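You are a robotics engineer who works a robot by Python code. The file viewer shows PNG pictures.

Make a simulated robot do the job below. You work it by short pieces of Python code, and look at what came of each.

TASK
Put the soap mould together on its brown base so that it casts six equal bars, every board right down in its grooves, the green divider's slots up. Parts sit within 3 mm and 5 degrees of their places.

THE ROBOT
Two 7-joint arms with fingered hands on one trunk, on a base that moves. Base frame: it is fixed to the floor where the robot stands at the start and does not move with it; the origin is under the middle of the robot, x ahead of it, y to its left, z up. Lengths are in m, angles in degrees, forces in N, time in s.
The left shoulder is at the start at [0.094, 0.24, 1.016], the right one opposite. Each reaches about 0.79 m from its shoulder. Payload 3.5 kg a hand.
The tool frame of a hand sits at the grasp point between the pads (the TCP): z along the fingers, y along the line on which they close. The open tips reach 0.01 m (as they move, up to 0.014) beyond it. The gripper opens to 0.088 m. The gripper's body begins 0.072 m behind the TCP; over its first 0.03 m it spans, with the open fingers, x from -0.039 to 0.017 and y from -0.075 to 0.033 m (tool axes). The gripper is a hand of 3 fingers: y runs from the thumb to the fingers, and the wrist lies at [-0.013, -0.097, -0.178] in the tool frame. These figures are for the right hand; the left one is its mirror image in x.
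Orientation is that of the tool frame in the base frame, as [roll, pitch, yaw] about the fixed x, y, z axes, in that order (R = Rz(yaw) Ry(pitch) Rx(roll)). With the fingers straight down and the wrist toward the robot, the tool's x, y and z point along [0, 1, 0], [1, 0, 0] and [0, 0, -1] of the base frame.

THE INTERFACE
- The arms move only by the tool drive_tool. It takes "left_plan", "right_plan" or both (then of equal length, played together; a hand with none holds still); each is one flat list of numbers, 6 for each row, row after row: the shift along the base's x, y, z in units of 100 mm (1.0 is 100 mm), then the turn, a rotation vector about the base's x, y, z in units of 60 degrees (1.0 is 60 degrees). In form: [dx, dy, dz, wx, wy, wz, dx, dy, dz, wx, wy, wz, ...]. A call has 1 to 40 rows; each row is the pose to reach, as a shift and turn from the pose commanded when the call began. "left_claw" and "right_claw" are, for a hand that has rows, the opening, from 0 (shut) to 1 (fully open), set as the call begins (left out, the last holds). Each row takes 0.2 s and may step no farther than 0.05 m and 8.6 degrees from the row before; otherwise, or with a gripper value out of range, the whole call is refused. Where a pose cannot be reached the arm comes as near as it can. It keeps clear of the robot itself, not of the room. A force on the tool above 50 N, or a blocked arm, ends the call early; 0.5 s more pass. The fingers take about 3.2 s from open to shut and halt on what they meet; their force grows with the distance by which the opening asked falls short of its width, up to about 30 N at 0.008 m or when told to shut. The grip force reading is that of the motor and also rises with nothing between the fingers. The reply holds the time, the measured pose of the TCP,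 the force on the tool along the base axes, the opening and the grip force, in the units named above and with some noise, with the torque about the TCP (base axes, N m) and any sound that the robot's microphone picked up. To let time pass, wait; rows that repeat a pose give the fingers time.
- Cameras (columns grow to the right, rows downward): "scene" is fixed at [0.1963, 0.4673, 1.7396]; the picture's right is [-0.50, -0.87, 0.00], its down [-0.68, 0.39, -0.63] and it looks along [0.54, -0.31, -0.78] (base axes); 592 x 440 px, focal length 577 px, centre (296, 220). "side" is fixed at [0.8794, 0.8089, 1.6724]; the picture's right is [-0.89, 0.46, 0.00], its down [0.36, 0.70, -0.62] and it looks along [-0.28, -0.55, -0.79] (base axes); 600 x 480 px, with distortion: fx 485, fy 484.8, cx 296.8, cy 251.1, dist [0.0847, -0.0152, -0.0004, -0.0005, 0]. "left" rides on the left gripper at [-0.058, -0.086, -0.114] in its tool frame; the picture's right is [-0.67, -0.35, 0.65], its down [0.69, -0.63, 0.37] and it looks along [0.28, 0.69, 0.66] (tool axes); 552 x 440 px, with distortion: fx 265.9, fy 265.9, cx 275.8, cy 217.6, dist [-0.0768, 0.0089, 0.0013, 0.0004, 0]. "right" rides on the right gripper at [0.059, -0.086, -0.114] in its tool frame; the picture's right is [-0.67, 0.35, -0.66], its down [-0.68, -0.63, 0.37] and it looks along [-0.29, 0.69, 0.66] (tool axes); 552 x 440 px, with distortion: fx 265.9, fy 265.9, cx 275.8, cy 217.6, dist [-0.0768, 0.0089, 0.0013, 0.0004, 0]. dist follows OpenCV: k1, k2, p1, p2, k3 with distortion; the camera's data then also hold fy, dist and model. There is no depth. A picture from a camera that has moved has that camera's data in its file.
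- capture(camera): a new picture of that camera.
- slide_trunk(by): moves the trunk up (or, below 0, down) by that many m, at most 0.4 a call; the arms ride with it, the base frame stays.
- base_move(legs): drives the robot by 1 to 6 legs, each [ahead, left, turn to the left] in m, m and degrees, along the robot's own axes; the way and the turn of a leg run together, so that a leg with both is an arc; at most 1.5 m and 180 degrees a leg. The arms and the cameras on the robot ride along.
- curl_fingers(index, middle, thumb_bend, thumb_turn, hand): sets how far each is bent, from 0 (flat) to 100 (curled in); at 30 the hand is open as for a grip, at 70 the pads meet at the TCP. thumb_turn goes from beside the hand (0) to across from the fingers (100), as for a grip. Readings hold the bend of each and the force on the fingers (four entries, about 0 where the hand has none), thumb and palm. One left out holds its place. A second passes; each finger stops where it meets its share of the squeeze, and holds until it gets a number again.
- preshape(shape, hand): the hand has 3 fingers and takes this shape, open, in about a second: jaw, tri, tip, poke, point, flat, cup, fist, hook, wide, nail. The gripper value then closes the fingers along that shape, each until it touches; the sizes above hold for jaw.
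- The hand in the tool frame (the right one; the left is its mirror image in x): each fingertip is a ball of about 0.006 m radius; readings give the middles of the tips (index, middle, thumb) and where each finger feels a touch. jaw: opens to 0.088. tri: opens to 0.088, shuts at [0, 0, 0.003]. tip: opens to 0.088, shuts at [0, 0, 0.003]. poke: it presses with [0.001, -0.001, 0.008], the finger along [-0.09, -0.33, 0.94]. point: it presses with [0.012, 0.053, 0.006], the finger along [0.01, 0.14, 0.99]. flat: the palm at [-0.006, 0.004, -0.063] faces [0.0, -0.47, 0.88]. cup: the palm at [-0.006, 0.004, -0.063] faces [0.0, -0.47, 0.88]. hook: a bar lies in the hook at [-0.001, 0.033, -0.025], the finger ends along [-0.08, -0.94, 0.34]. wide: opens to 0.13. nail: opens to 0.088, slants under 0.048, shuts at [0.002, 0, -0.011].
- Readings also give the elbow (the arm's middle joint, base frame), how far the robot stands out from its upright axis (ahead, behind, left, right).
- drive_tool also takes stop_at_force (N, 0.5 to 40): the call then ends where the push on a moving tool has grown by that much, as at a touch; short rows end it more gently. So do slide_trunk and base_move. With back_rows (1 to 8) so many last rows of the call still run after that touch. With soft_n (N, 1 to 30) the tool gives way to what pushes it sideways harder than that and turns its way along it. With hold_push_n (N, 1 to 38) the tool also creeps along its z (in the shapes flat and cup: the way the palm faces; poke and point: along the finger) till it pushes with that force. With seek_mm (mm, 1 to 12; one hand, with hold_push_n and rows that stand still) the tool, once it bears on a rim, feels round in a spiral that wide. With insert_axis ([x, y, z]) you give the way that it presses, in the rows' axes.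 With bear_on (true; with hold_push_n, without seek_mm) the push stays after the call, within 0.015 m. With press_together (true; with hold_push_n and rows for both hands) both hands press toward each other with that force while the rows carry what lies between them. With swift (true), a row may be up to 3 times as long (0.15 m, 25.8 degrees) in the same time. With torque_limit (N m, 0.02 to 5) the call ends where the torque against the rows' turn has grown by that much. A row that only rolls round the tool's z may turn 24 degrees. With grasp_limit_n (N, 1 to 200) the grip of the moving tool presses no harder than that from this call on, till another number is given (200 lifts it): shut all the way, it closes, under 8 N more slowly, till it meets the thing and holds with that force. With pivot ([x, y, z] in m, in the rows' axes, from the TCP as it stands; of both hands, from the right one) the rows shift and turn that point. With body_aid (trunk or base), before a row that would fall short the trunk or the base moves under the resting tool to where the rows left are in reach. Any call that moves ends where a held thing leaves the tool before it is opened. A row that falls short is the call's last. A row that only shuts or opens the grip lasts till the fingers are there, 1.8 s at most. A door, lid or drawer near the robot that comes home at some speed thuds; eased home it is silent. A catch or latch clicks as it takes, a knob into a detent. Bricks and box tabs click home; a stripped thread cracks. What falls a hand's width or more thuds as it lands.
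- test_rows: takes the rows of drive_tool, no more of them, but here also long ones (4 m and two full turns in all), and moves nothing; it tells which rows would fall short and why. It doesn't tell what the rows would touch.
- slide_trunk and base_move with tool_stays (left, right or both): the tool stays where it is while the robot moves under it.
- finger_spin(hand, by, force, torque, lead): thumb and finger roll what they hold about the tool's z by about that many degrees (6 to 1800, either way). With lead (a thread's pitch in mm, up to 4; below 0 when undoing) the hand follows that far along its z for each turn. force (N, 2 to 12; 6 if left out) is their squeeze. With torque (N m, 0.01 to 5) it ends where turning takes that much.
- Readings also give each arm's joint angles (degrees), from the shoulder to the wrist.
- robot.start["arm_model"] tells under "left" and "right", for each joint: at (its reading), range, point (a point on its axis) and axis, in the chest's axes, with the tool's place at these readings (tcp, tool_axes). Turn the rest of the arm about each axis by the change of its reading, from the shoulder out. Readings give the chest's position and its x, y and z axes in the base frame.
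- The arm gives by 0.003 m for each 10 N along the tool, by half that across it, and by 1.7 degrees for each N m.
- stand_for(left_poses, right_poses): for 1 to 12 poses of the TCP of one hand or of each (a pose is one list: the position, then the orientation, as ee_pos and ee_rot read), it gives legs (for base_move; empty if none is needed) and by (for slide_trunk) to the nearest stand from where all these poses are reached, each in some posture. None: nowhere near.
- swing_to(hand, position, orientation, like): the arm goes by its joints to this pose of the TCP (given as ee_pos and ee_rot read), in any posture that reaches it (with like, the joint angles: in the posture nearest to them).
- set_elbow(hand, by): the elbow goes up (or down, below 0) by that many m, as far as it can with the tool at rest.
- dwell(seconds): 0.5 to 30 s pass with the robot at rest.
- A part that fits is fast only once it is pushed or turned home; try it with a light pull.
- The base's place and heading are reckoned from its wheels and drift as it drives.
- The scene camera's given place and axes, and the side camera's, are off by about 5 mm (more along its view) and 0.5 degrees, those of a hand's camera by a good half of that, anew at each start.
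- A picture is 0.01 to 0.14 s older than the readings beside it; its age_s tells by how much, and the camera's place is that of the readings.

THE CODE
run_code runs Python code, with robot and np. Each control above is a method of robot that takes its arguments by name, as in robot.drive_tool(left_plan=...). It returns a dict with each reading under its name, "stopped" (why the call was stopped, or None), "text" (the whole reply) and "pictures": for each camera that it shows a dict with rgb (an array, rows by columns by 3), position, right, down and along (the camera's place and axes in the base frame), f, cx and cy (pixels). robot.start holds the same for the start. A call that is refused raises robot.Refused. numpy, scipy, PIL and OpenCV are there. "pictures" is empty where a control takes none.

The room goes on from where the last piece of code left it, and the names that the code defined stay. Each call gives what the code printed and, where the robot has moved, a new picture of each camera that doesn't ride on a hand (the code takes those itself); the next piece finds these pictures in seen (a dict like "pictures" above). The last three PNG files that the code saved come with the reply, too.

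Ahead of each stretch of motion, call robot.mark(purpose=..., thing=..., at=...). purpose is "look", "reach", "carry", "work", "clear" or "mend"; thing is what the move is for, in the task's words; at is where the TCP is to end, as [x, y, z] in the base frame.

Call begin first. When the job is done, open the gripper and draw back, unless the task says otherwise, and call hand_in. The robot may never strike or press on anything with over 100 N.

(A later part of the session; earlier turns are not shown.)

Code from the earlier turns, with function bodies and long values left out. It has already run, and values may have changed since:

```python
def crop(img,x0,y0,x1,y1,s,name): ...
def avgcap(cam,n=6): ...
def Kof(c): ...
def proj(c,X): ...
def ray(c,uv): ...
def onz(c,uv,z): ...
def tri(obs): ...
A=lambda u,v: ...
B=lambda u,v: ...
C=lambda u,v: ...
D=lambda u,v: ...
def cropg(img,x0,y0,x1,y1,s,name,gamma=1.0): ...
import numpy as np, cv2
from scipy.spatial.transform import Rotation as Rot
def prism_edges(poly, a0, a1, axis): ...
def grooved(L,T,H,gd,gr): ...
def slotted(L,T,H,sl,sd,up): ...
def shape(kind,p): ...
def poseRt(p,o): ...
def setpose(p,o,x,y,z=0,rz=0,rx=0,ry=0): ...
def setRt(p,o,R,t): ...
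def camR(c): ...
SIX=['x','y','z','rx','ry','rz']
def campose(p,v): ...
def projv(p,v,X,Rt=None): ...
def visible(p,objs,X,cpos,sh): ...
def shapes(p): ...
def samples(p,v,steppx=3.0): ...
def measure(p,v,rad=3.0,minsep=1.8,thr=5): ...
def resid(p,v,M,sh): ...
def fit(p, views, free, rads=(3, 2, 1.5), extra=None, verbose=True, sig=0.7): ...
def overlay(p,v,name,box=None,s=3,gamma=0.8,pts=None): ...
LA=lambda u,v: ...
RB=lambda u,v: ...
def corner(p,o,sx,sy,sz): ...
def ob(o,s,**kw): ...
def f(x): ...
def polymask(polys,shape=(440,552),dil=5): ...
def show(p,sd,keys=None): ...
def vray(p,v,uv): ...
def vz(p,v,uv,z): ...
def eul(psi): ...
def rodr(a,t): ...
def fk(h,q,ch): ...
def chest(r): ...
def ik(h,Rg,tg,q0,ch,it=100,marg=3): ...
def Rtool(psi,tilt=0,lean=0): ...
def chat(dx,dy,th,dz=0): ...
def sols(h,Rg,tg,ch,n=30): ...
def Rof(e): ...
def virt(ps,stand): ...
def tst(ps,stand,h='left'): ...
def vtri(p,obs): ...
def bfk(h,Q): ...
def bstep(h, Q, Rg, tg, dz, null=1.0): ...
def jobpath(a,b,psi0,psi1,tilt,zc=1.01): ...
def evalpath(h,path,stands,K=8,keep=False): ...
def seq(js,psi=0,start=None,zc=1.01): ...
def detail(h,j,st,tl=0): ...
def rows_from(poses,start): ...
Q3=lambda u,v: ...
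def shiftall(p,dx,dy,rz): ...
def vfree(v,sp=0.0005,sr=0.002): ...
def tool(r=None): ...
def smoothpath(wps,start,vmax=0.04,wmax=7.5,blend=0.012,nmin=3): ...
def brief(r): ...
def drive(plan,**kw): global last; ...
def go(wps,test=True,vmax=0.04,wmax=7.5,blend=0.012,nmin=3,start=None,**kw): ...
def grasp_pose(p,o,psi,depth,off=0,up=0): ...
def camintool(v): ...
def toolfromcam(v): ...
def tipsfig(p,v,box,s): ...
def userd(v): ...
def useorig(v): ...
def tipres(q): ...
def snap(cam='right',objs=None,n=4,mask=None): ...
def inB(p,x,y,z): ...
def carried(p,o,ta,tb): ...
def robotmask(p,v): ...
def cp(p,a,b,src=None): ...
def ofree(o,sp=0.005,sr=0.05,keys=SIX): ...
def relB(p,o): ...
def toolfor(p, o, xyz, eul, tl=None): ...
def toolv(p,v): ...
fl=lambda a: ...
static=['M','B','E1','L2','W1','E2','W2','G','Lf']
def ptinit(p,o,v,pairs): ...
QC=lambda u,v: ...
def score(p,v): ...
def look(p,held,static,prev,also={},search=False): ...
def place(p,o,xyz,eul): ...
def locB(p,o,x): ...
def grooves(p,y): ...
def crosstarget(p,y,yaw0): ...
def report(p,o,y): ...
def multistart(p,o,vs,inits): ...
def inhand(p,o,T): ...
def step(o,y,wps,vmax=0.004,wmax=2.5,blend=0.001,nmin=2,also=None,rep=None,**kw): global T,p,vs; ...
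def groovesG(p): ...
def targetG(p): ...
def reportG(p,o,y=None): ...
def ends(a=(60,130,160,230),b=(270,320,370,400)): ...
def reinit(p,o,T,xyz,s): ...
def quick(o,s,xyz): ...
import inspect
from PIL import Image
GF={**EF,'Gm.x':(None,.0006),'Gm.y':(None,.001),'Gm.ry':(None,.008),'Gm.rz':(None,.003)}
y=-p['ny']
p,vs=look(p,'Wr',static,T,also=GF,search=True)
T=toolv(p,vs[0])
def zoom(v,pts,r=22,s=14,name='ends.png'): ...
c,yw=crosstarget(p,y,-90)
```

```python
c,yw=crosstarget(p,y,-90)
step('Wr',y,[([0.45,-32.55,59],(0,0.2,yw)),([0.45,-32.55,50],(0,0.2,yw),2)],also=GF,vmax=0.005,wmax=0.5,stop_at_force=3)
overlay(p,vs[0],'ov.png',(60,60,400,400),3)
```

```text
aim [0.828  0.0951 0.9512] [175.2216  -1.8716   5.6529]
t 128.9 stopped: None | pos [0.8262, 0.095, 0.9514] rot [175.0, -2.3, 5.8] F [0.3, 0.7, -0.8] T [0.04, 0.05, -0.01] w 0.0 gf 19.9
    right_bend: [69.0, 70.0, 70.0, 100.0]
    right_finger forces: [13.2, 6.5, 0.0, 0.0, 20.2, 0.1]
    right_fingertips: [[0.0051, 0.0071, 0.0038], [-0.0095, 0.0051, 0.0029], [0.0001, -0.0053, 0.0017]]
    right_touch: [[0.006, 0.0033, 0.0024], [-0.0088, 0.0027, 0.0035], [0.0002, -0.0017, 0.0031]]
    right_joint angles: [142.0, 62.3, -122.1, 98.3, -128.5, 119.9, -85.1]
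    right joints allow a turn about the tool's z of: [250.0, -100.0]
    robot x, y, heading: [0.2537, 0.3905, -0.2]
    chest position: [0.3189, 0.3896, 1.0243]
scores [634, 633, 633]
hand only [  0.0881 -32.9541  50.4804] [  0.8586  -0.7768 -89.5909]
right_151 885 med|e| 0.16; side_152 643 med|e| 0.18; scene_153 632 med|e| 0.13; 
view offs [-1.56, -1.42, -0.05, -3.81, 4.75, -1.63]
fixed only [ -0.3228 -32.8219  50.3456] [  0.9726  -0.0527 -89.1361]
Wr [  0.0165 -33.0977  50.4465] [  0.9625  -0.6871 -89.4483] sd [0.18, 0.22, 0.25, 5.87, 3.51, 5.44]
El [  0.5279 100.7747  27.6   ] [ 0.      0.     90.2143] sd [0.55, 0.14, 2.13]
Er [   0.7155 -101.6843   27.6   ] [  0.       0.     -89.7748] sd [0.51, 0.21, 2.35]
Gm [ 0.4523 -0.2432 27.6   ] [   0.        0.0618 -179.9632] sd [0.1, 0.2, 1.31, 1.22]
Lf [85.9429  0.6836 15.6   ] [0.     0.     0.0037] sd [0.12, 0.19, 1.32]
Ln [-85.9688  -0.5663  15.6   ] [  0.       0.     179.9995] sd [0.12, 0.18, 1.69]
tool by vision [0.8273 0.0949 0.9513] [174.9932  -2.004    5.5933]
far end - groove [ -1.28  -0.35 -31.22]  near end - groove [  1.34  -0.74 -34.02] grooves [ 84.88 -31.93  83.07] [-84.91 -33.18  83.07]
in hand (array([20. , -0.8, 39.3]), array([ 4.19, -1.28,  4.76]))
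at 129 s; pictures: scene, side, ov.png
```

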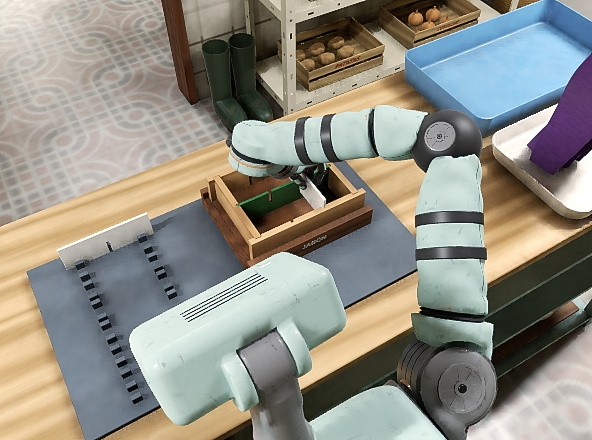

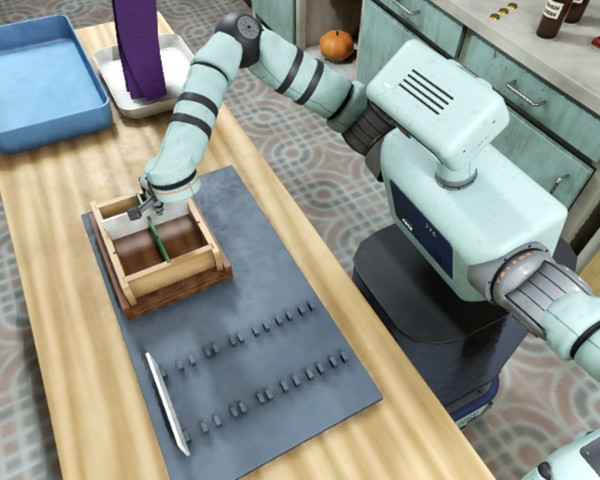

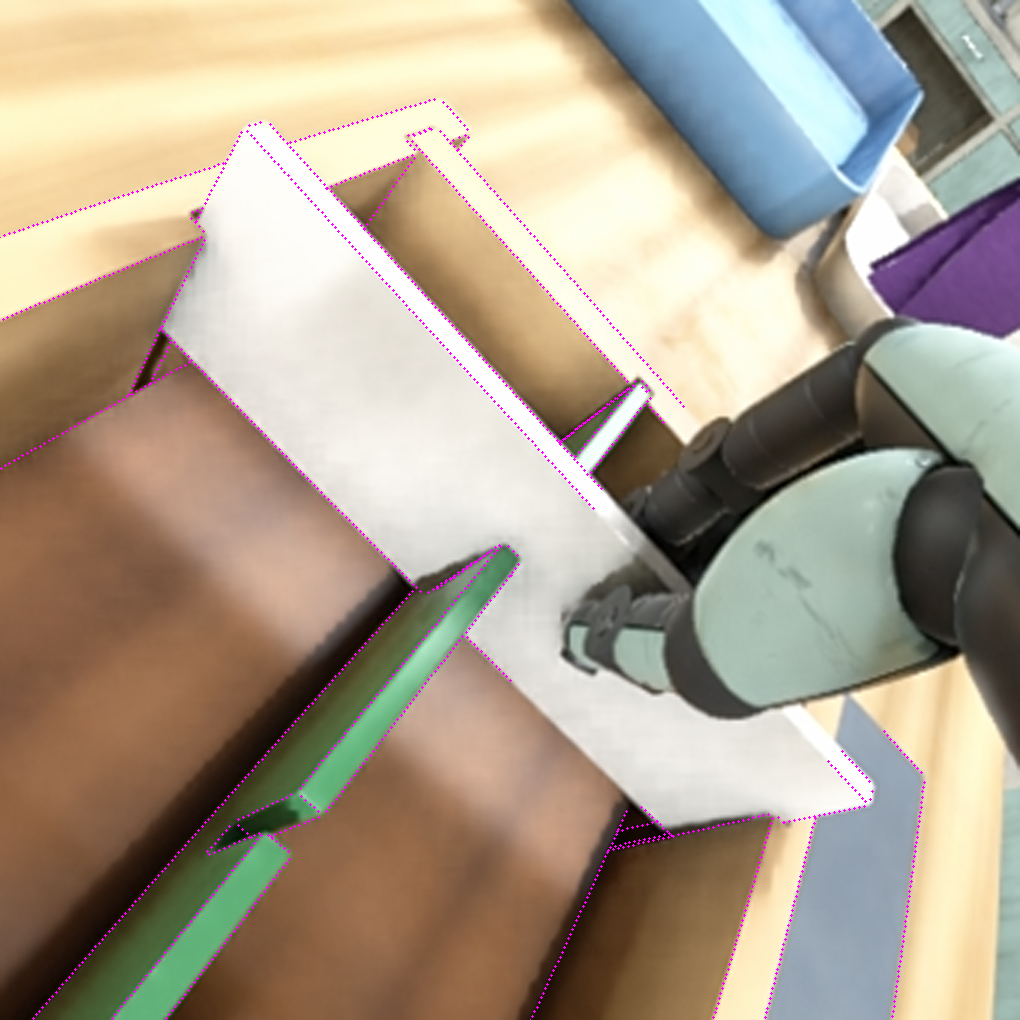

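```python
step('Wr',y,[([0.3,-32.7,33],(0.2,-0.3,-89.6)),([0.3,-32.7,26.3],(0.2,-0.3,-89.6),2)],also=GF,vmax=0.005,wmax=0.5,stop_at_force=5)
overlay(p,vs[0],'ov.png',(60,60,400,400),3)
zoom(vs[0],[(148,105),(258,215),(345,325)],r=22,s=10)
```

```text
aim [0.8281 0.0951 0.9275] [175.4433  -1.2768   5.4221]
t 131.5 stopped: stopped in row 8 (right hand): the force on the tool changed by as much as was asked; the commanded pose now lies on the row's line, as far along as the tool got | pos [0.8278, 0.0943, 0.9312] rot [175.3, -1.3, 5.4] F [-1.2, 0.2, 2.0] T [0.0, 0.04, -0.04] w 0.0 gf 20.1
    right_bend: [69.0, 70.0, 70.0, 100.0]
    right_finger forces: [13.7, 7.1, 0.0, 0.0, 20.6, 0.1]
    right_fingertips: [[0.0051, 0.0071, 0.0038], [-0.0095, 0.0051, 0.0029], [0.0001, -0.0053, 0.0017]]
    right_touch: [[0.0051, 0.0051, 0.0033], [-0.0087, 0.0027, 0.0031], [0.0002, -0.0023, 0.0037]]
    right_joint angles: [138.7, 61.5, -121.4, 97.7, -128.1, 118.2, -83.2]
    right joints allow a turn about the tool's z of: [240.0, -100.0]
    robot x, y, heading: [0.2537, 0.3905, -0.2]
    chest position: [0.3185, 0.3903, 1.0248]
    stopped in row 8 (right hand): the force on the tool changed by as much as was asked; the commanded pose now lies on the row's line, as far along as the tool got
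scores [619, 620, 618]
hand only [  1.6011 -29.3892  33.2114] [ -0.1607  -2.8303 -89.723 ]
right_154 905 med|e| 0.19; side_155 637 med|e| 0.18; scene_156 600 med|e| 0.15; 
view offs [-2.63, -0.29, 0.3, -3.89, 0.39, -3.74]
fixed only [  1.6663 -32.3156  28.417 ] [  0.5671  -0.2061 -88.6632]
Wr [  1.6148 -31.2217  30.5823] [  0.1569  -1.6224 -89.3137] sd [0.28, 0.4, 0.56, 5.83, 5.16, 5.63]
El [  0.5163 100.7836  27.6   ] [ 0.      0.     90.2245] sd [0.56, 0.14, 2.15]
Er [   0.8149 -101.5949   27.6   ] [  0.       0.     -89.7325] sd [0.27, 0.22, 2.43]
Gm [ 0.5103 -0.4309 27.6   ] [   0.       -0.2216 -179.9567] sd [0.1, 0.21, 1.27, 1.24]
Lf [86.4649  0.5837 15.6   ] [0.     0.     0.0788] sd [0.1, 0.2, 1.29]
Ln [-86.0683  -0.6343  15.6   ] [  0.       0.     179.9326] sd [0.13, 0.19, 1.62]
tool by vision [0.8291 0.0952 0.9293] [175.4954  -1.0606   5.3681]
far end - groove [ -0.24   1.81 -52.25]  near end - groove [  3.07   1.02 -52.71] grooves [ 85.45 -32.03  83.07] [-85.04 -33.25  83.07]
in hand (array([20.6, -2. , 36.6]), array([ 2.83, -1.14,  4.42]))
at 131 s; pictures: scene, side, ov.png, ends.png
```

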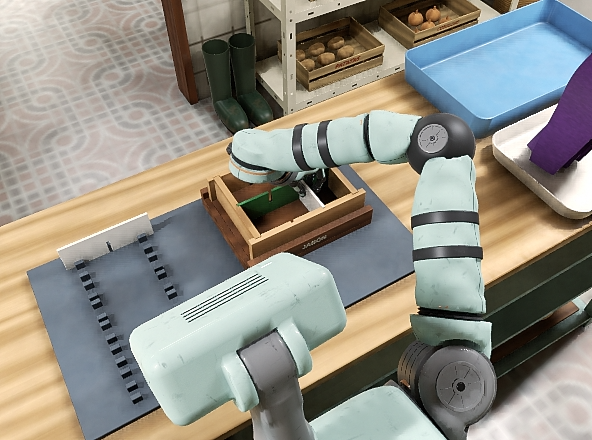

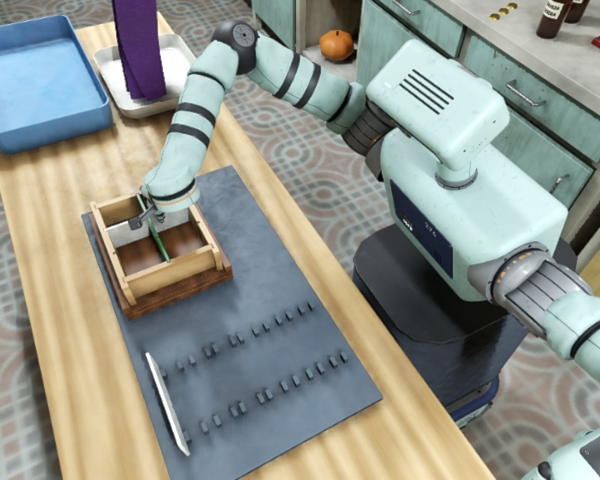

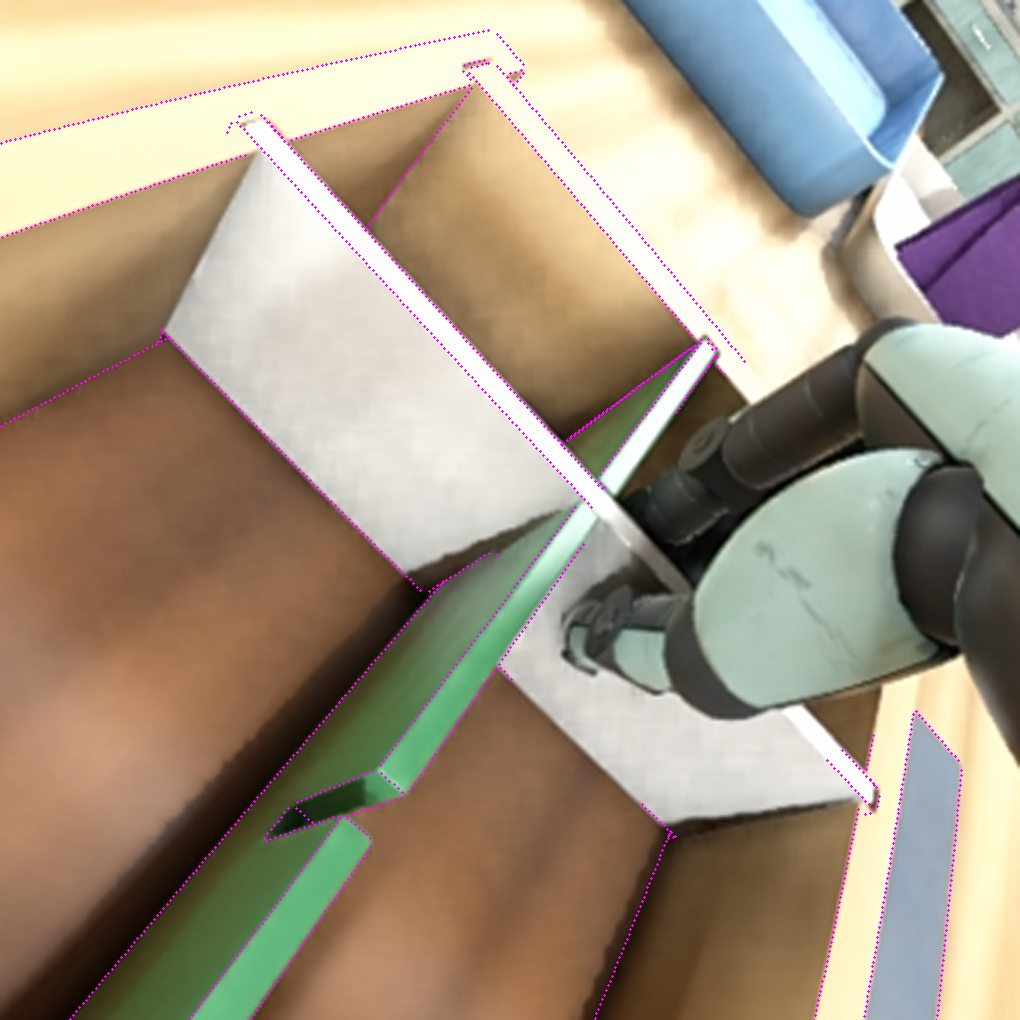

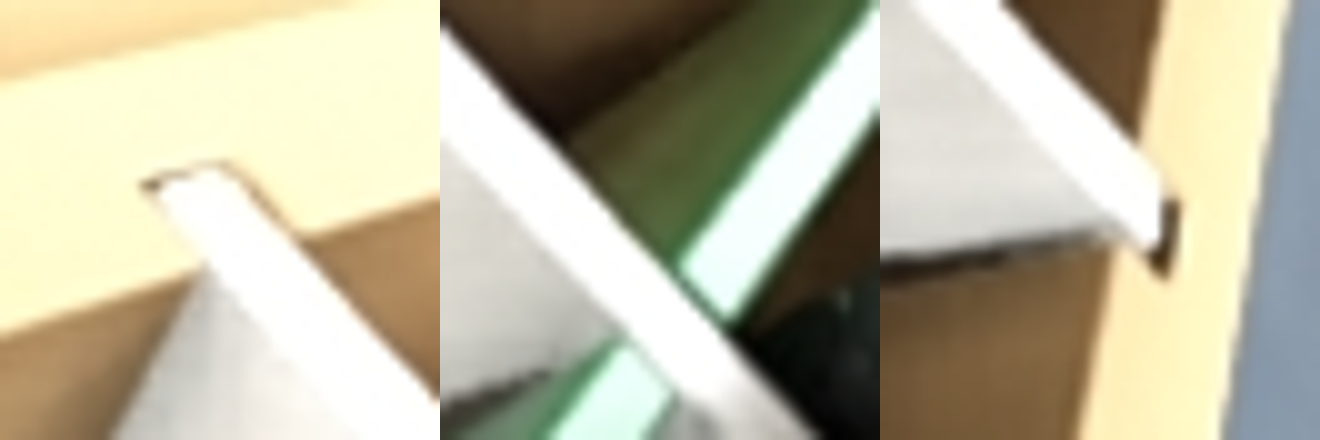

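```python
robot.mark(purpose='clear',thing='white divider',at=fl(T[1]+[0,0,0.06]))
drive([0]*6,right_claw=0.38)
static.append('Wr'); place(p,'Wr',[0.9,-32.6,27.6],(0,0,-89.7))
RF={**GF,'Wr.x':(None,.001),'Wr.y':(None,.0004),'Wr.rz':(None,.003)}
p,vs=look(p,None,static,T,also={**RF,'Wr.z':(None,.001),'W2.x':(None,.002),'W2.y':(None,.002),'W2.ry':(None,.05),'W2.rz':(None,.02)})
T=toolv(p,vs[0])
print([float(p['W2.'+k]) for k in SIX])
zoom(vs[0],[(148,105),(258,215),(345,325)],r=22,s=10)
g=grasp_pose(p,'W2',0,0.016,-0.0235); print(g)
```

```text
t 133.2 stopped: None | pos [0.8281, 0.0956, 0.9297] rot [175.4, -1.3, 5.5] F [0.2, -0.6, -0.3] T [0.0, 0.03, -0.03] w 0.0298 gf 0.0
    right_mean force: [-0.28, -0.08, 0.6]
    right_bend: [55.0, 55.0, 56.0, 100.0]
    right_finger forces: [0.0, 0.0, 0.0, 0.0, 0.0, 0.1]
    right_fingertips: [[0.0044, 0.0227, 0.004], [-0.0102, 0.0221, 0.0038], [0.0006, -0.0236, 0.0025]]
    right_joint angles: [138.8, 61.7, -121.5, 98.1, -128.2, 118.1, -83.1]
    right joints allow a turn about the tool's z of: [240.0, -100.0]
    robot x, y, heading: [0.2537, 0.3905, -0.2]
    chest position: [0.3188, 0.3902, 1.0248]
scores [613, 614, 614]
right_157 962 med|e| 0.17; side_158 633 med|e| 0.17; scene_159 596 med|e| 0.15; 
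view offs [-0.73, -0.85, 0.95, -2.91, 1.57, -2.97]
El [  0.5863 100.7879  27.6   ] [ 0.     0.    90.234] sd [0.58, 0.14, 2.14]
Er [   0.9008 -101.5317   27.6   ] [  0.       0.     -89.6671] sd [0.19, 0.21, 2.42]
Gm [ 0.8648 -0.4175 27.6   ] [   0.       -0.221  -179.9588] sd [0.09, 0.2, 1.17, 1.16]
Lf [86.7564  0.9278 15.6   ] [ 0.      0.     -0.0373] sd [0.09, 0.19, 1.2]
Ln [-86.1748  -0.6764  15.6   ] [  0.       0.     179.8846] sd [0.12, 0.18, 1.58]
W2 [ 87.4237 325.9009   0.5   ] [-0.      9.6365  0.0213] sd [0.2, 0.4, 5.0, 2.73]
Wr [  1.2367 -33.0413  27.5975] [  0.       0.     -89.6168] sd [0.2, 0.22, 1.57, 0.24]
tool by vision [0.8285 0.0949 0.9291] [175.4992  -1.0697   5.4521]
[0.9349492313077284, 0.4537730829670555, 0.0005, 0.0, 0.16818943513081613, 0.003987468534289294]
(array([[-0.004,  1.   ,  0.   ],
       [ 1.   ,  0.004,  0.   ],
       [ 0.   ,  0.   , -1.   ]]), array([0.9417, 0.4303, 0.9019]))
at 133 s; pictures: scene, side, ends.png
```

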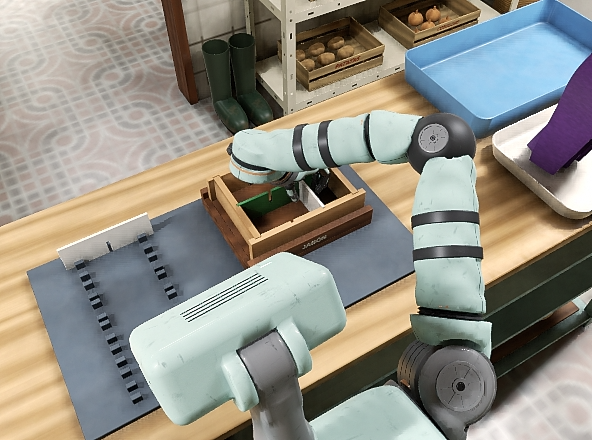

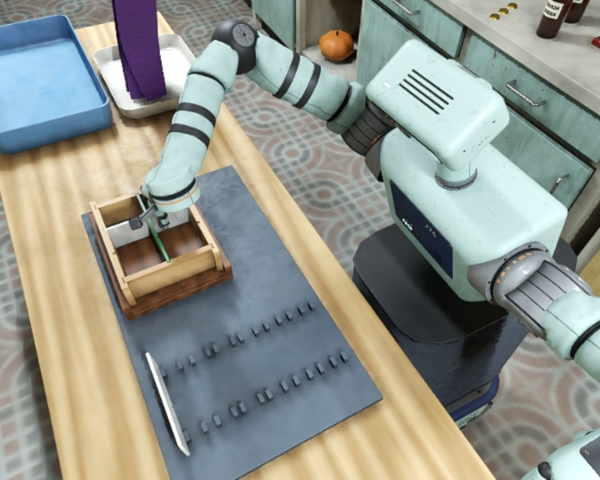

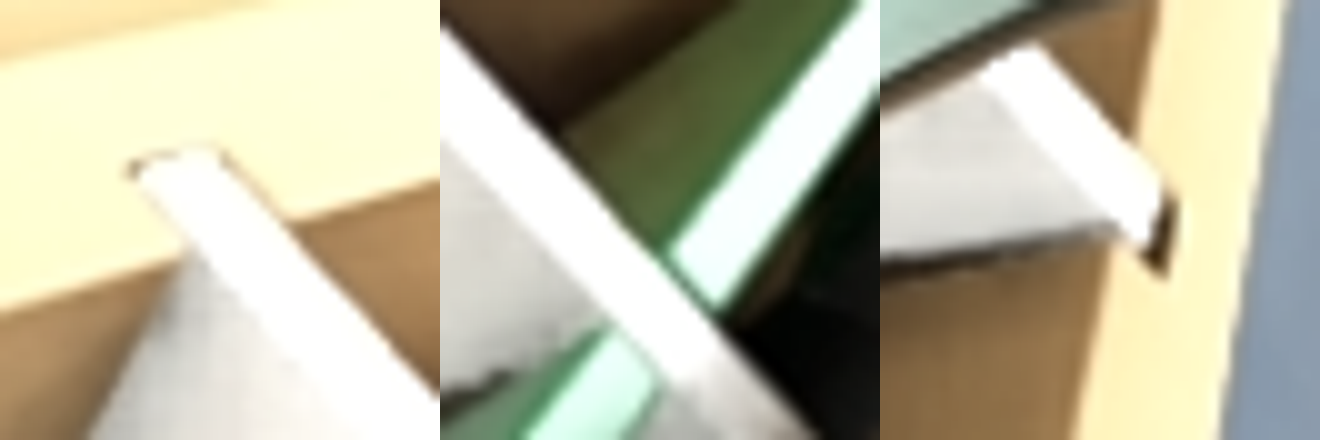

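```python
g=(g[0],np.array([0.9388,g[1][1],g[1][2]]))
robot.mark(purpose='reach',thing='white divider',at=fl(g[1]))
go([(T[0],T[1]+[0,0,0.06],1.5),(g[0],g[1]+[0,0,0.08]),(g[0],g[1],2.2)],start=T)
BF={'B.x':(None,.0005),'B.y':(None,.0005),'B.rz':(None,.003)}
p,vs=look(p,None,static,T,also={'W2.x':(None,.002),'W2.y':(None,.002),'W2.ry':(None,.05),'W2.rz':(None,.02),**RF,**BF})
T=toolv(p,vs[0]); print(inhand(p,'W2',T))
overlay(p,vs[0],'ov.png',None,2)
```

```text
t 137.8 stopped: None | pos [0.9373, 0.4306, 0.9012] rot [-179.9, -0.2, 90.3] F [0.2, 0.2, -1.2] T [-0.02, 0.02, -0.01] w 0.0298 gf 0.0
    right_bend: [55.0, 55.0, 56.0, 100.0]
    right_finger forces: [0.0, 0.0, 0.0, 0.0, 0.0, 0.1]
    right_fingertips: [[0.0044, 0.0227, 0.004], [-0.0102, 0.0221, 0.0038], [0.0006, -0.0236, 0.0025]]
    right_joint angles: [124.1, 26.2, -97.1, 63.3, -119.7, 73.9, -130.9]
    right joints allow a turn about the tool's z of: [40.0, -30.0]
    robot x, y, heading: [0.2537, 0.3905, -0.2]
    chest position: [0.3179, 0.3916, 1.0253]
scores [193, 198, 198]
right_160 315 med|e| 0.11; side_161 438 med|e| 0.14; scene_162 304 med|e| 0.11; 
view offs [0.02, 0.12, -0.27, 5.09, -0.9, 1.85]
B 0.84876 0.1277 0.00121 sd [0.19, 0.27, 1.79]
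El [  0.2846 100.7532  27.6   ] [ 0.      0.     90.3774] sd [0.6, 0.25, 2.64]
Er [   1.0851 -101.5879   27.6   ] [  0.       0.     -89.5248] sd [0.6, 0.27, 2.73]
Gm [ 0.7703 -0.6448 27.6   ] [   0.       -0.1961 -179.7893] sd [0.4, 0.79, 6.64, 2.79]
Lf [86.5611  0.8638 15.6   ] [0.     0.     0.1179] sd [0.17, 0.32, 1.64]
Ln [-86.0533  -0.9943  15.6   ] [   0.        0.     -179.9296] sd [0.32, 0.32, 2.57]
W2 [ 87.2201 327.6589   0.5   ] [0.     8.8199 0.1848] sd [0.12, 0.27, 3.11, 1.66]
Wr [  1.2394 -32.9223  27.5975] [  0.       0.     -89.4336] sd [1.0, 0.27, 2.88]
tool by vision [0.9376 0.4312 0.9014] [179.9097  -0.4086  90.4398]
(array([24. , -1.9, 38.7]), array([ 8.91, -0.39,  0.22]))
at 138 s; pictures: scene, side, ov.png
```

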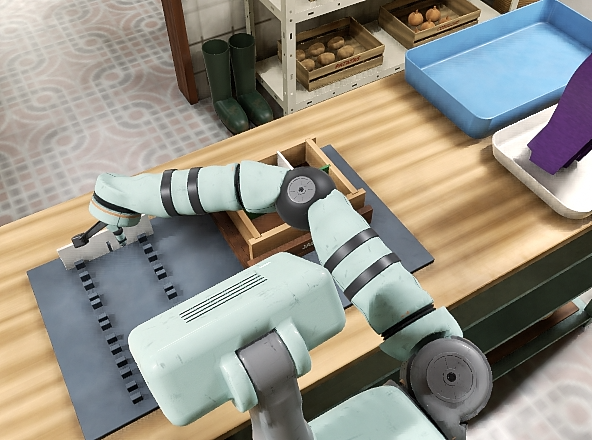

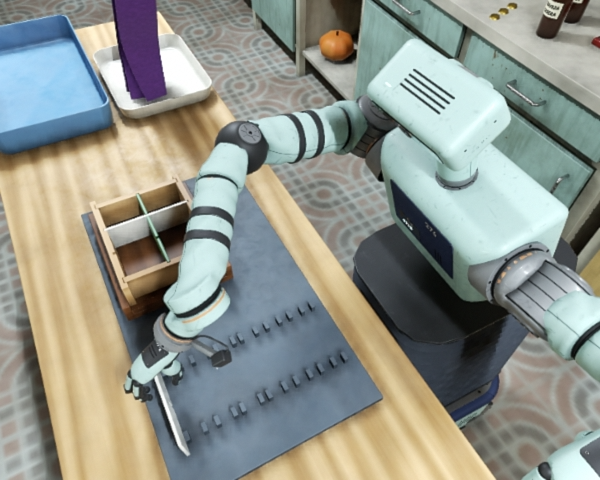

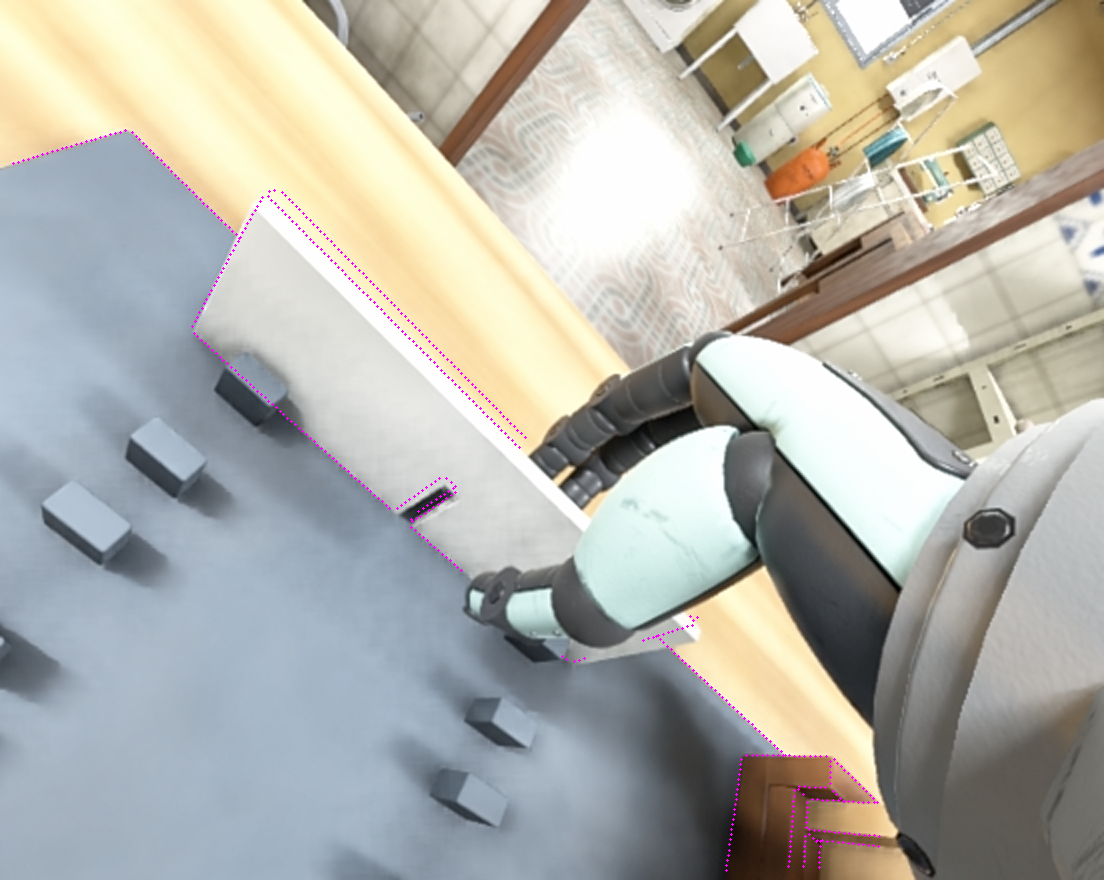

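```python
best=[]
for ry in (0.0,0.05,0.1,0.15):
    for dy in (-0.003,0):
        q=dict(p); q['W2.ry']=ry; q['W2.y']+=dy
        for k in SIX: q['v_%s.%s'%(vs[0]['id'],k)]=0
        q,sd=fit(q,vs,{**vfree(vs[0],.001,.003),'W2.x':(None,.002),'W2.y':(None,.003),'W2.ry':(None,.05),'W2.rz':(None,.02)},rads=(6,4,2.5,1.5),verbose=False)
        best.append((score(q,vs[0]),q)); print(ry,dy,[round(score(q,v)) for v in vs],relB(q,'W2'))
p=max(best,key=lambda c:c[0])[1]; T=toolv(p,vs[0]); print(T[1],inhand(p,'W2',T))
overlay(p,vs[0],'ov.png',(60,60,400,400),3)
```

```text
0.0 -0.003 [270, 373, 258] (array([ 87.4718, 326.8231,   0.5   ]), array([0.    , 2.8241, 0.1923]))
0.0 0 [270, 373, 258] (array([ 87.474 , 326.8433,   0.5   ]), array([-0.    ,  2.8219,  0.1922]))
0.05 -0.003 [270, 373, 258] (array([ 87.4678, 326.8205,   0.5   ]), array([-0.    ,  2.8324,  0.192 ]))
0.05 0 [270, 373, 258] (array([ 87.47  , 326.8407,   0.5   ]), array([0.    , 2.8302, 0.1919]))
0.1 -0.003 [270, 374, 258] (array([ 87.4637, 326.8179,   0.5   ]), array([0.    , 2.8407, 0.1918]))
0.1 0 [270, 373, 258] (array([ 87.466 , 326.8381,   0.5   ]), array([0.    , 2.8384, 0.1917]))
0.15 -0.003 [246, 358, 254] (array([ 87.2504, 326.2378,   0.5   ]), array([0.    , 8.7783, 0.1751]))
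0.15 0 [244, 357, 254] (array([ 87.2421, 327.8354,   0.5   ]), array([0.    , 8.8277, 0.1866]))
[0.9378 0.4319 0.9012] (array([22.6, -1.9, 38.4]), array([ 2.83, -0.25,  0.04]))
at 138 s; pictures: ov.png
```

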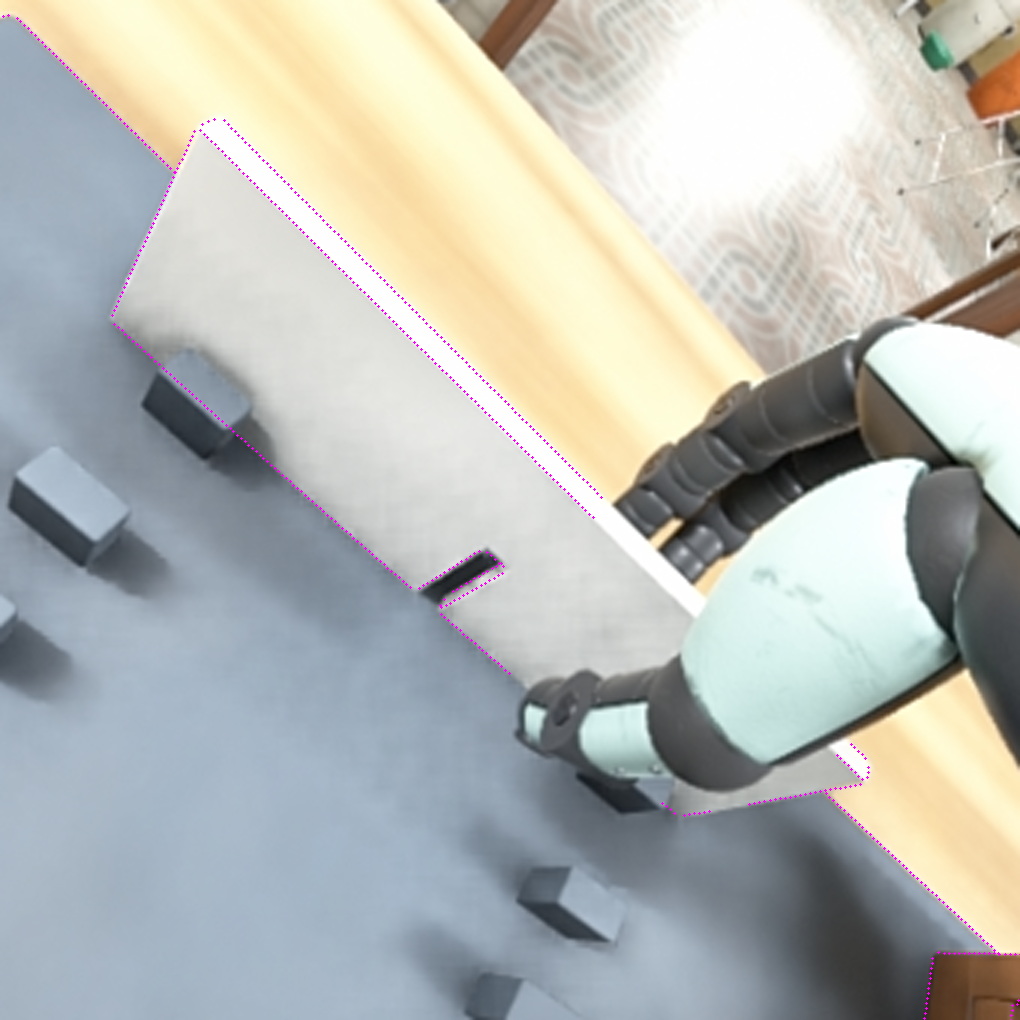

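```python
drive([0]*6,right_claw=0.0,grasp_limit_n=7)
cp(p,'W2','Wl'); static.remove('W2')
p,vs=look(p,'Wl',static,tool(),search=True)
T=toolv(p,vs[0]); print(inhand(p,'Wl',T))
overlay(p,vs[0],'ov.png',(60,60,400,400),3)
```

```text
t 139.6 stopped: None | pos [0.9372, 0.4303, 0.9015] rot [-179.9, -0.2, 90.2] F [-0.2, 0.1, 0.5] T [0.03, 0.0, -0.01] w 0.0002 gf 6.9
    right_mean force: [-0.19, -0.14, 0.14]
    right_bend: [67.0, 69.0, 70.0, 100.0]
    right_finger forces: [6.1, 2.2, 0.1, 0.0, 8.6, 0.1]
    right_fingertips: [[0.0047, 0.0061, 0.0033], [-0.0087, 0.007, 0.0025], [0.0005, -0.0079, 0.0027]]
    right_touch: [[0.0054, 0.0026, 0.0033], [-0.0089, 0.0028, 0.003], [-0.0004, -0.0027, 0.0032]]
    right_joint angles: [124.2, 26.3, -97.1, 63.4, -119.7, 73.9, -131.0]
    right joints allow a turn about the tool's z of: [40.0, -30.0]
    robot x, y, heading: [0.2537, 0.3905, -0.2]
    chest position: [0.3178, 0.3914, 1.0253]
search [157, 157, 157, 127, 127, 125, 122, 122]
scores [292, 292, 292]
hand only [ 86.6701 326.6048   1.1129] [0.3599 2.9035 0.9739]
right_163 412 med|e| 0.22; side_164 420 med|e| 0.12; scene_165 306 med|e| 0.11; 
view offs [-0.12, -1.04, 0.07, 1.07, -0.35, -0.55]
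fixed only [ 85.9751 326.7543   1.6006] [-0.5602  4.1628  0.5263]
Wl [ 86.748  326.7977   0.8961] [0.0179 3.221  0.6907] sd [0.14, 0.27, 0.19, 2.8, 2.67, 1.97]
tool by vision [0.938  0.4312 0.9018] [-179.9186   -0.2123   90.2685]
(array([23.3, -2.7, 38.5]), array([ 3.14, -0.21, -0.48]))
at 140 s; pictures: scene, side, ov.png
```

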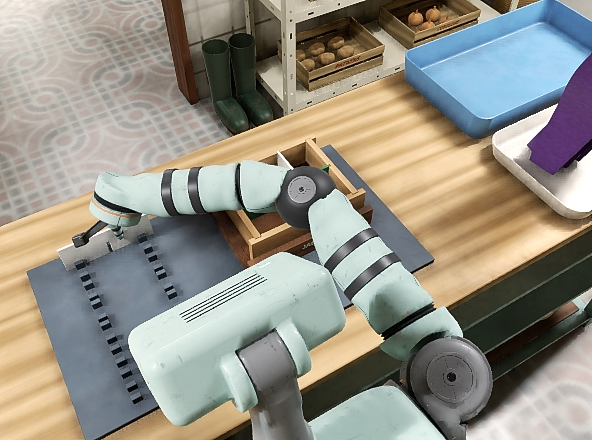

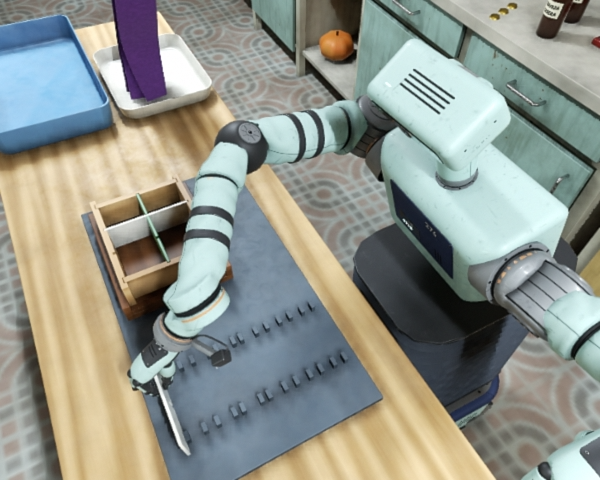

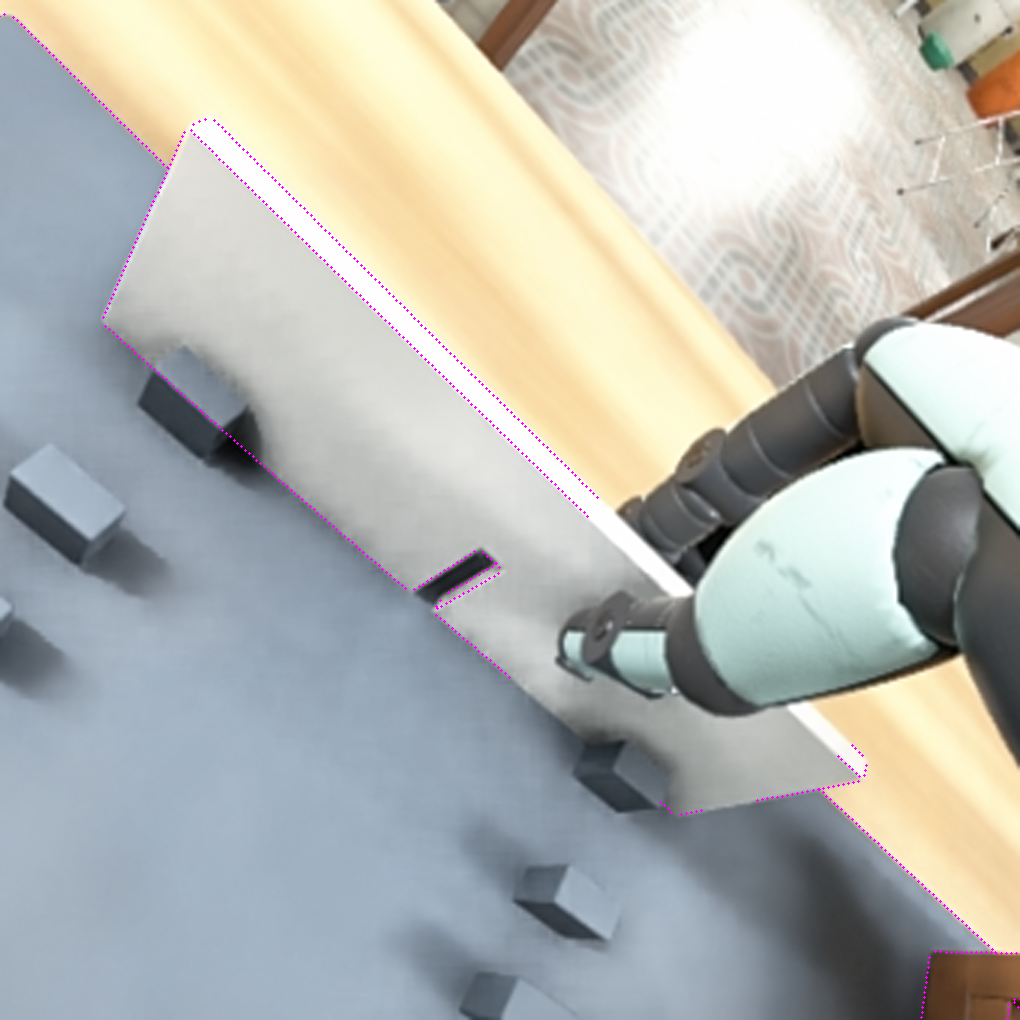

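```python
y=p['ny']
c,yw=crosstarget(p,y,-90); print(c,yw)
h=toolfor(p,'Wl',c+[1,2,14],(1.5,-1,yw+5.5),T); print(h[1],Rot.from_matrix(h[0]).as_euler('xyz',degrees=True))
robot.mark(purpose='carry',thing='white divider',at=fl(h[1]-[0,0,0.07]))
T0=tool()
go([(T0[0],T0[1]+[0,0,0.02],3),(T0[0],T0[1]+[-0.005,0,0.115]),(h[0],np.r_[h[1][:2],1.022]),(h[0],h[1],1.5)],start=T0,right_claw=0.0,grasp_limit_n=20)
p,vs=look(p,'Wl',static,T,also={**RF,**BF},search=True); report(p,'Wl',y)
T=toolv(p,vs[0]); print(inhand(p,'Wl',T))
overlay(p,vs[0],'ov.png',None,2)
```

```text
[ 0.2003 32.5447 83.0657] -89.37664541955917
[0.8256 0.1599 0.9974] [175.8724  -1.7298   5.7437]
t 143.5 stopped: None | pos [0.8274, 0.1598, 0.9979] rot [175.8, -1.9, 5.9] F [0.0, -0.6, -0.6] T [0.01, 0.02, 0.01] w 0.0002 gf 20.1
    right_bend: [67.0, 70.0, 70.0, 100.0]
    right_finger forces: [14.2, 7.2, 0.1, 0.1, 21.3, 0.0]
    right_fingertips: [[0.0047, 0.0061, 0.0033], [-0.0087, 0.007, 0.0025], [0.0002, -0.005, 0.0023]]
    right_touch: [[0.0043, 0.0035, 0.0041], [-0.0093, 0.0033, 0.0035], [0.0005, -0.0021, 0.0028]]
    right_joint angles: [147.7, 53.2, -120.9, 91.5, -122.5, 125.9, -89.6]
    right joints allow a turn about the tool's z of: [240.0, -110.0]
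    robot x, y, heading: [0.2537, 0.3905, -0.2]
    chest position: [0.3189, 0.3896, 1.0245]
search [158, 157, 157, 157, 152, 150, 128, 128]
scores [755, 755, 755]
hand only [ 0.5264 34.8865 98.0714] [ -1.6875   0.6632 -82.5828]
right_166 1003 med|e| 0.13; side_167 528 med|e| 0.18; scene_168 643 med|e| 0.13; 
view offs [1.3, -1.89, -0.56, -5.36, 0.58, -4.24]
fixed only [-0.0183 35.4899 97.3369] [ -1.1814   0.8479 -82.0844]
Wl [ 0.6237 35.1064 98.1168] [ -1.565    0.6057 -82.6266] sd [0.15, 0.15, 0.22, 3.62, 2.59, 2.78]
B 0.84878 0.12761 0.00207 sd [0.1, 0.11, 1.07]
El [  0.1557 100.9854  27.6   ] [ 0.      0.     90.1879] sd [0.33, 0.1, 1.04]
Er [   1.0673 -101.5034   27.6   ] [  0.       0.     -89.5477] sd [0.31, 0.2, 2.4]
Gm [ 0.8849 -0.2994 27.6   ] [   0.       -0.2514 -179.7716] sd [0.14, 0.25, 2.1, 1.34]
Lf [86.7149  0.5862 15.6   ] [0.     0.     0.0018] sd [0.13, 0.22, 1.24]
Ln [-85.9419  -0.9228  15.6   ] [   0.        0.     -179.8009] sd [0.13, 0.2, 1.6]
Wr [  1.2665 -33.1046  27.5975] [  0.      0.    -89.491] sd [0.88, 0.18, 2.34]
tool by vision [0.8273 0.1592 0.9998] [176.054   -1.607    5.8263]
far end - groove [-2.15 12.66 12.77]  near end - groove [ 2.74 -7.33 17.33] grooves [85.65 33.2  83.07] [-84.99  31.69  83.07]
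(array([21.2, -4. , 39.6]), array([ 4.55, -3.12, -1.77]))
at 144 s; pictures: scene, side, ov.png
```

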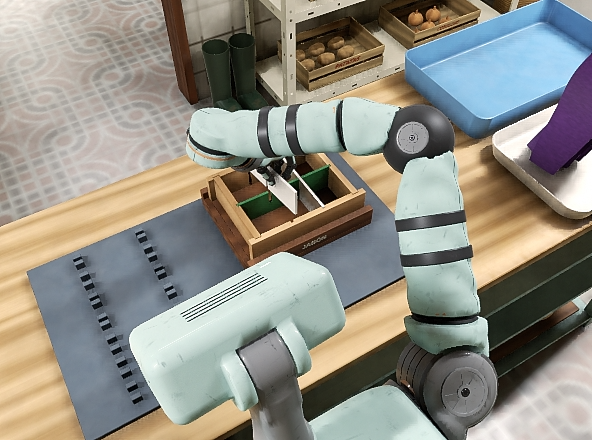

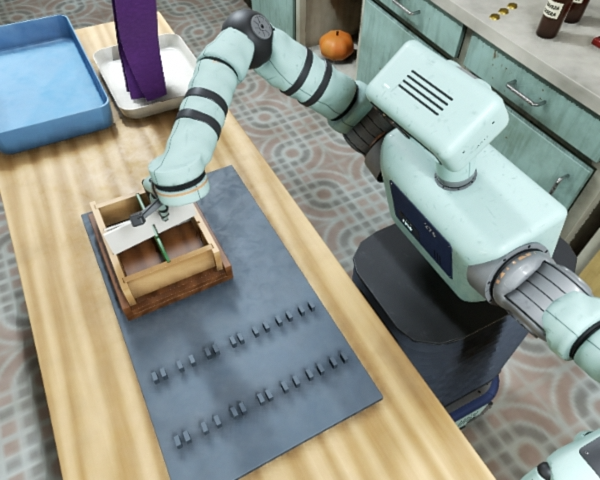

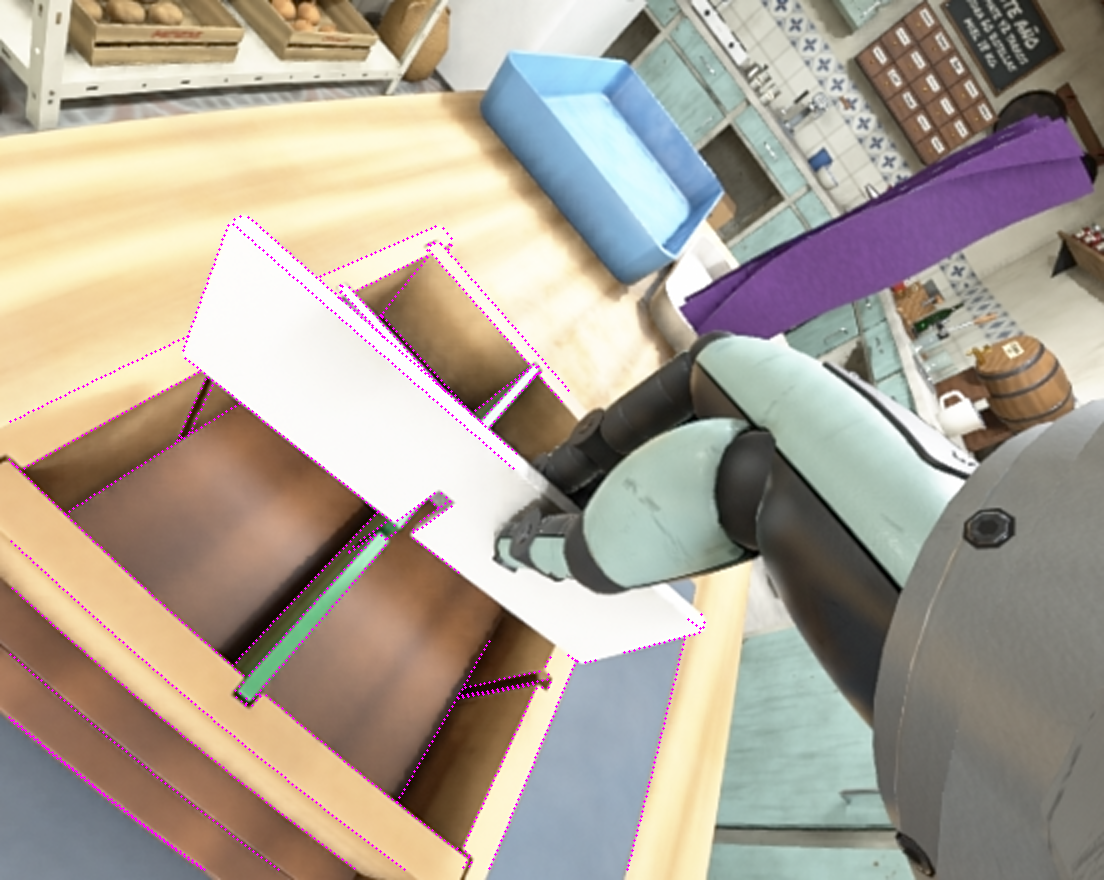

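```python
c,yw=crosstarget(p,y,-90); print(c,yw)
step('Wl',y,[(c+[0.3,0,8],(0,0,yw)),(c+[0.3,-0.3,3.0],(0,0,yw))],also=RF,vmax=0.003,wmax=2.0,stop_at_force=4)
overlay(p,vs[0],'ov.png',(60,60,400,400),3)
zoom(vs[0],[(97,180),(288,330)])
```

```text
[ 0.3293 32.4438 83.0657] -89.49453442326576
aim [0.826  0.1593 0.9871] [175.4934  -3.1889  -1.0265]
t 145.6 stopped: None | pos [0.8265, 0.1597, 0.9855] rot [175.1, -3.2, -1.1] F [0.2, 0.0, -0.6] T [-0.02, 0.02, 0.0] w 0.0002 gf 20.1
    right_bend: [67.0, 70.0, 70.0, 100.0]
    right_finger forces: [14.2, 7.2, 0.0, 0.0, 21.2, 0.0]
    right_fingertips: [[0.0047, 0.0061, 0.0033], [-0.0087, 0.007, 0.0025], [0.0002, -0.005, 0.0023]]
    right_touch: [[0.0054, 0.0036, 0.0042], [-0.0089, 0.0031, 0.0028], [-0.0003, -0.0023, 0.003]]
    right_joint angles: [145.8, 51.1, -121.3, 89.9, -122.2, 128.4, -84.1]
    right joints allow a turn about the tool's z of: [250.0, -120.0]
    robot x, y, heading: [0.2537, 0.3905, -0.2]
    chest position: [0.3187, 0.3897, 1.0246]
scores [920, 920, 920]
hand only [ 0.6508 31.8794 83.2189] [ -0.2856  -0.4425 -89.5709]
right_169 1150 med|e| 0.17; side_170 532 med|e| 0.19; scene_171 601 med|e| 0.13; 
view offs [-0.86, -0.14, 1.15, -3.37, 1.78, -3.9]
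fixed only [ 0.9068 31.6433 82.0457] [  0.2422  -0.0547 -88.9633]
Wl [ 0.6886 31.7867 83.2465] [ -0.2021  -0.4078 -89.4928] sd [0.12, 0.11, 0.18, 3.44, 2.37, 2.61]
El [  0.2113 100.8909  27.6   ] [ 0.      0.     90.1581] sd [0.22, 0.05, 0.96]
Er [   1.0996 -101.6084   27.6   ] [  0.       0.     -89.5016] sd [0.27, 0.21, 2.38]
Gm [ 0.8922 -0.335  27.6   ] [   0.       -0.2602 -179.7777] sd [0.13, 0.2, 2.14, 1.3]
Lf [86.8033  0.5051 15.6   ] [ 0.      0.     -0.0062] sd [0.1, 0.2, 1.16]
Ln [-85.8919  -0.8842  15.6   ] [   0.        0.     -179.7218] sd [0.13, 0.2, 1.58]
Wr [  1.1795 -33.157   27.5975] [  0.       0.     -89.3815] sd [0.89, 0.14, 2.13]
tool by vision [0.8263 0.1593 0.9844] [175.2249  -2.9153  -1.1399]
far end - groove [-1.46 -0.59 -0.11]  near end - groove [ 2.08 -0.68  0.48] grooves [85.74 33.12 83.07] [-84.99  31.73  83.07]
in hand (array([21.1, -3.9, 39.6]), array([ 4.41, -3.03, -1.9 ]))
at 146 s; pictures: scene, side, ov.png, ends.png
```

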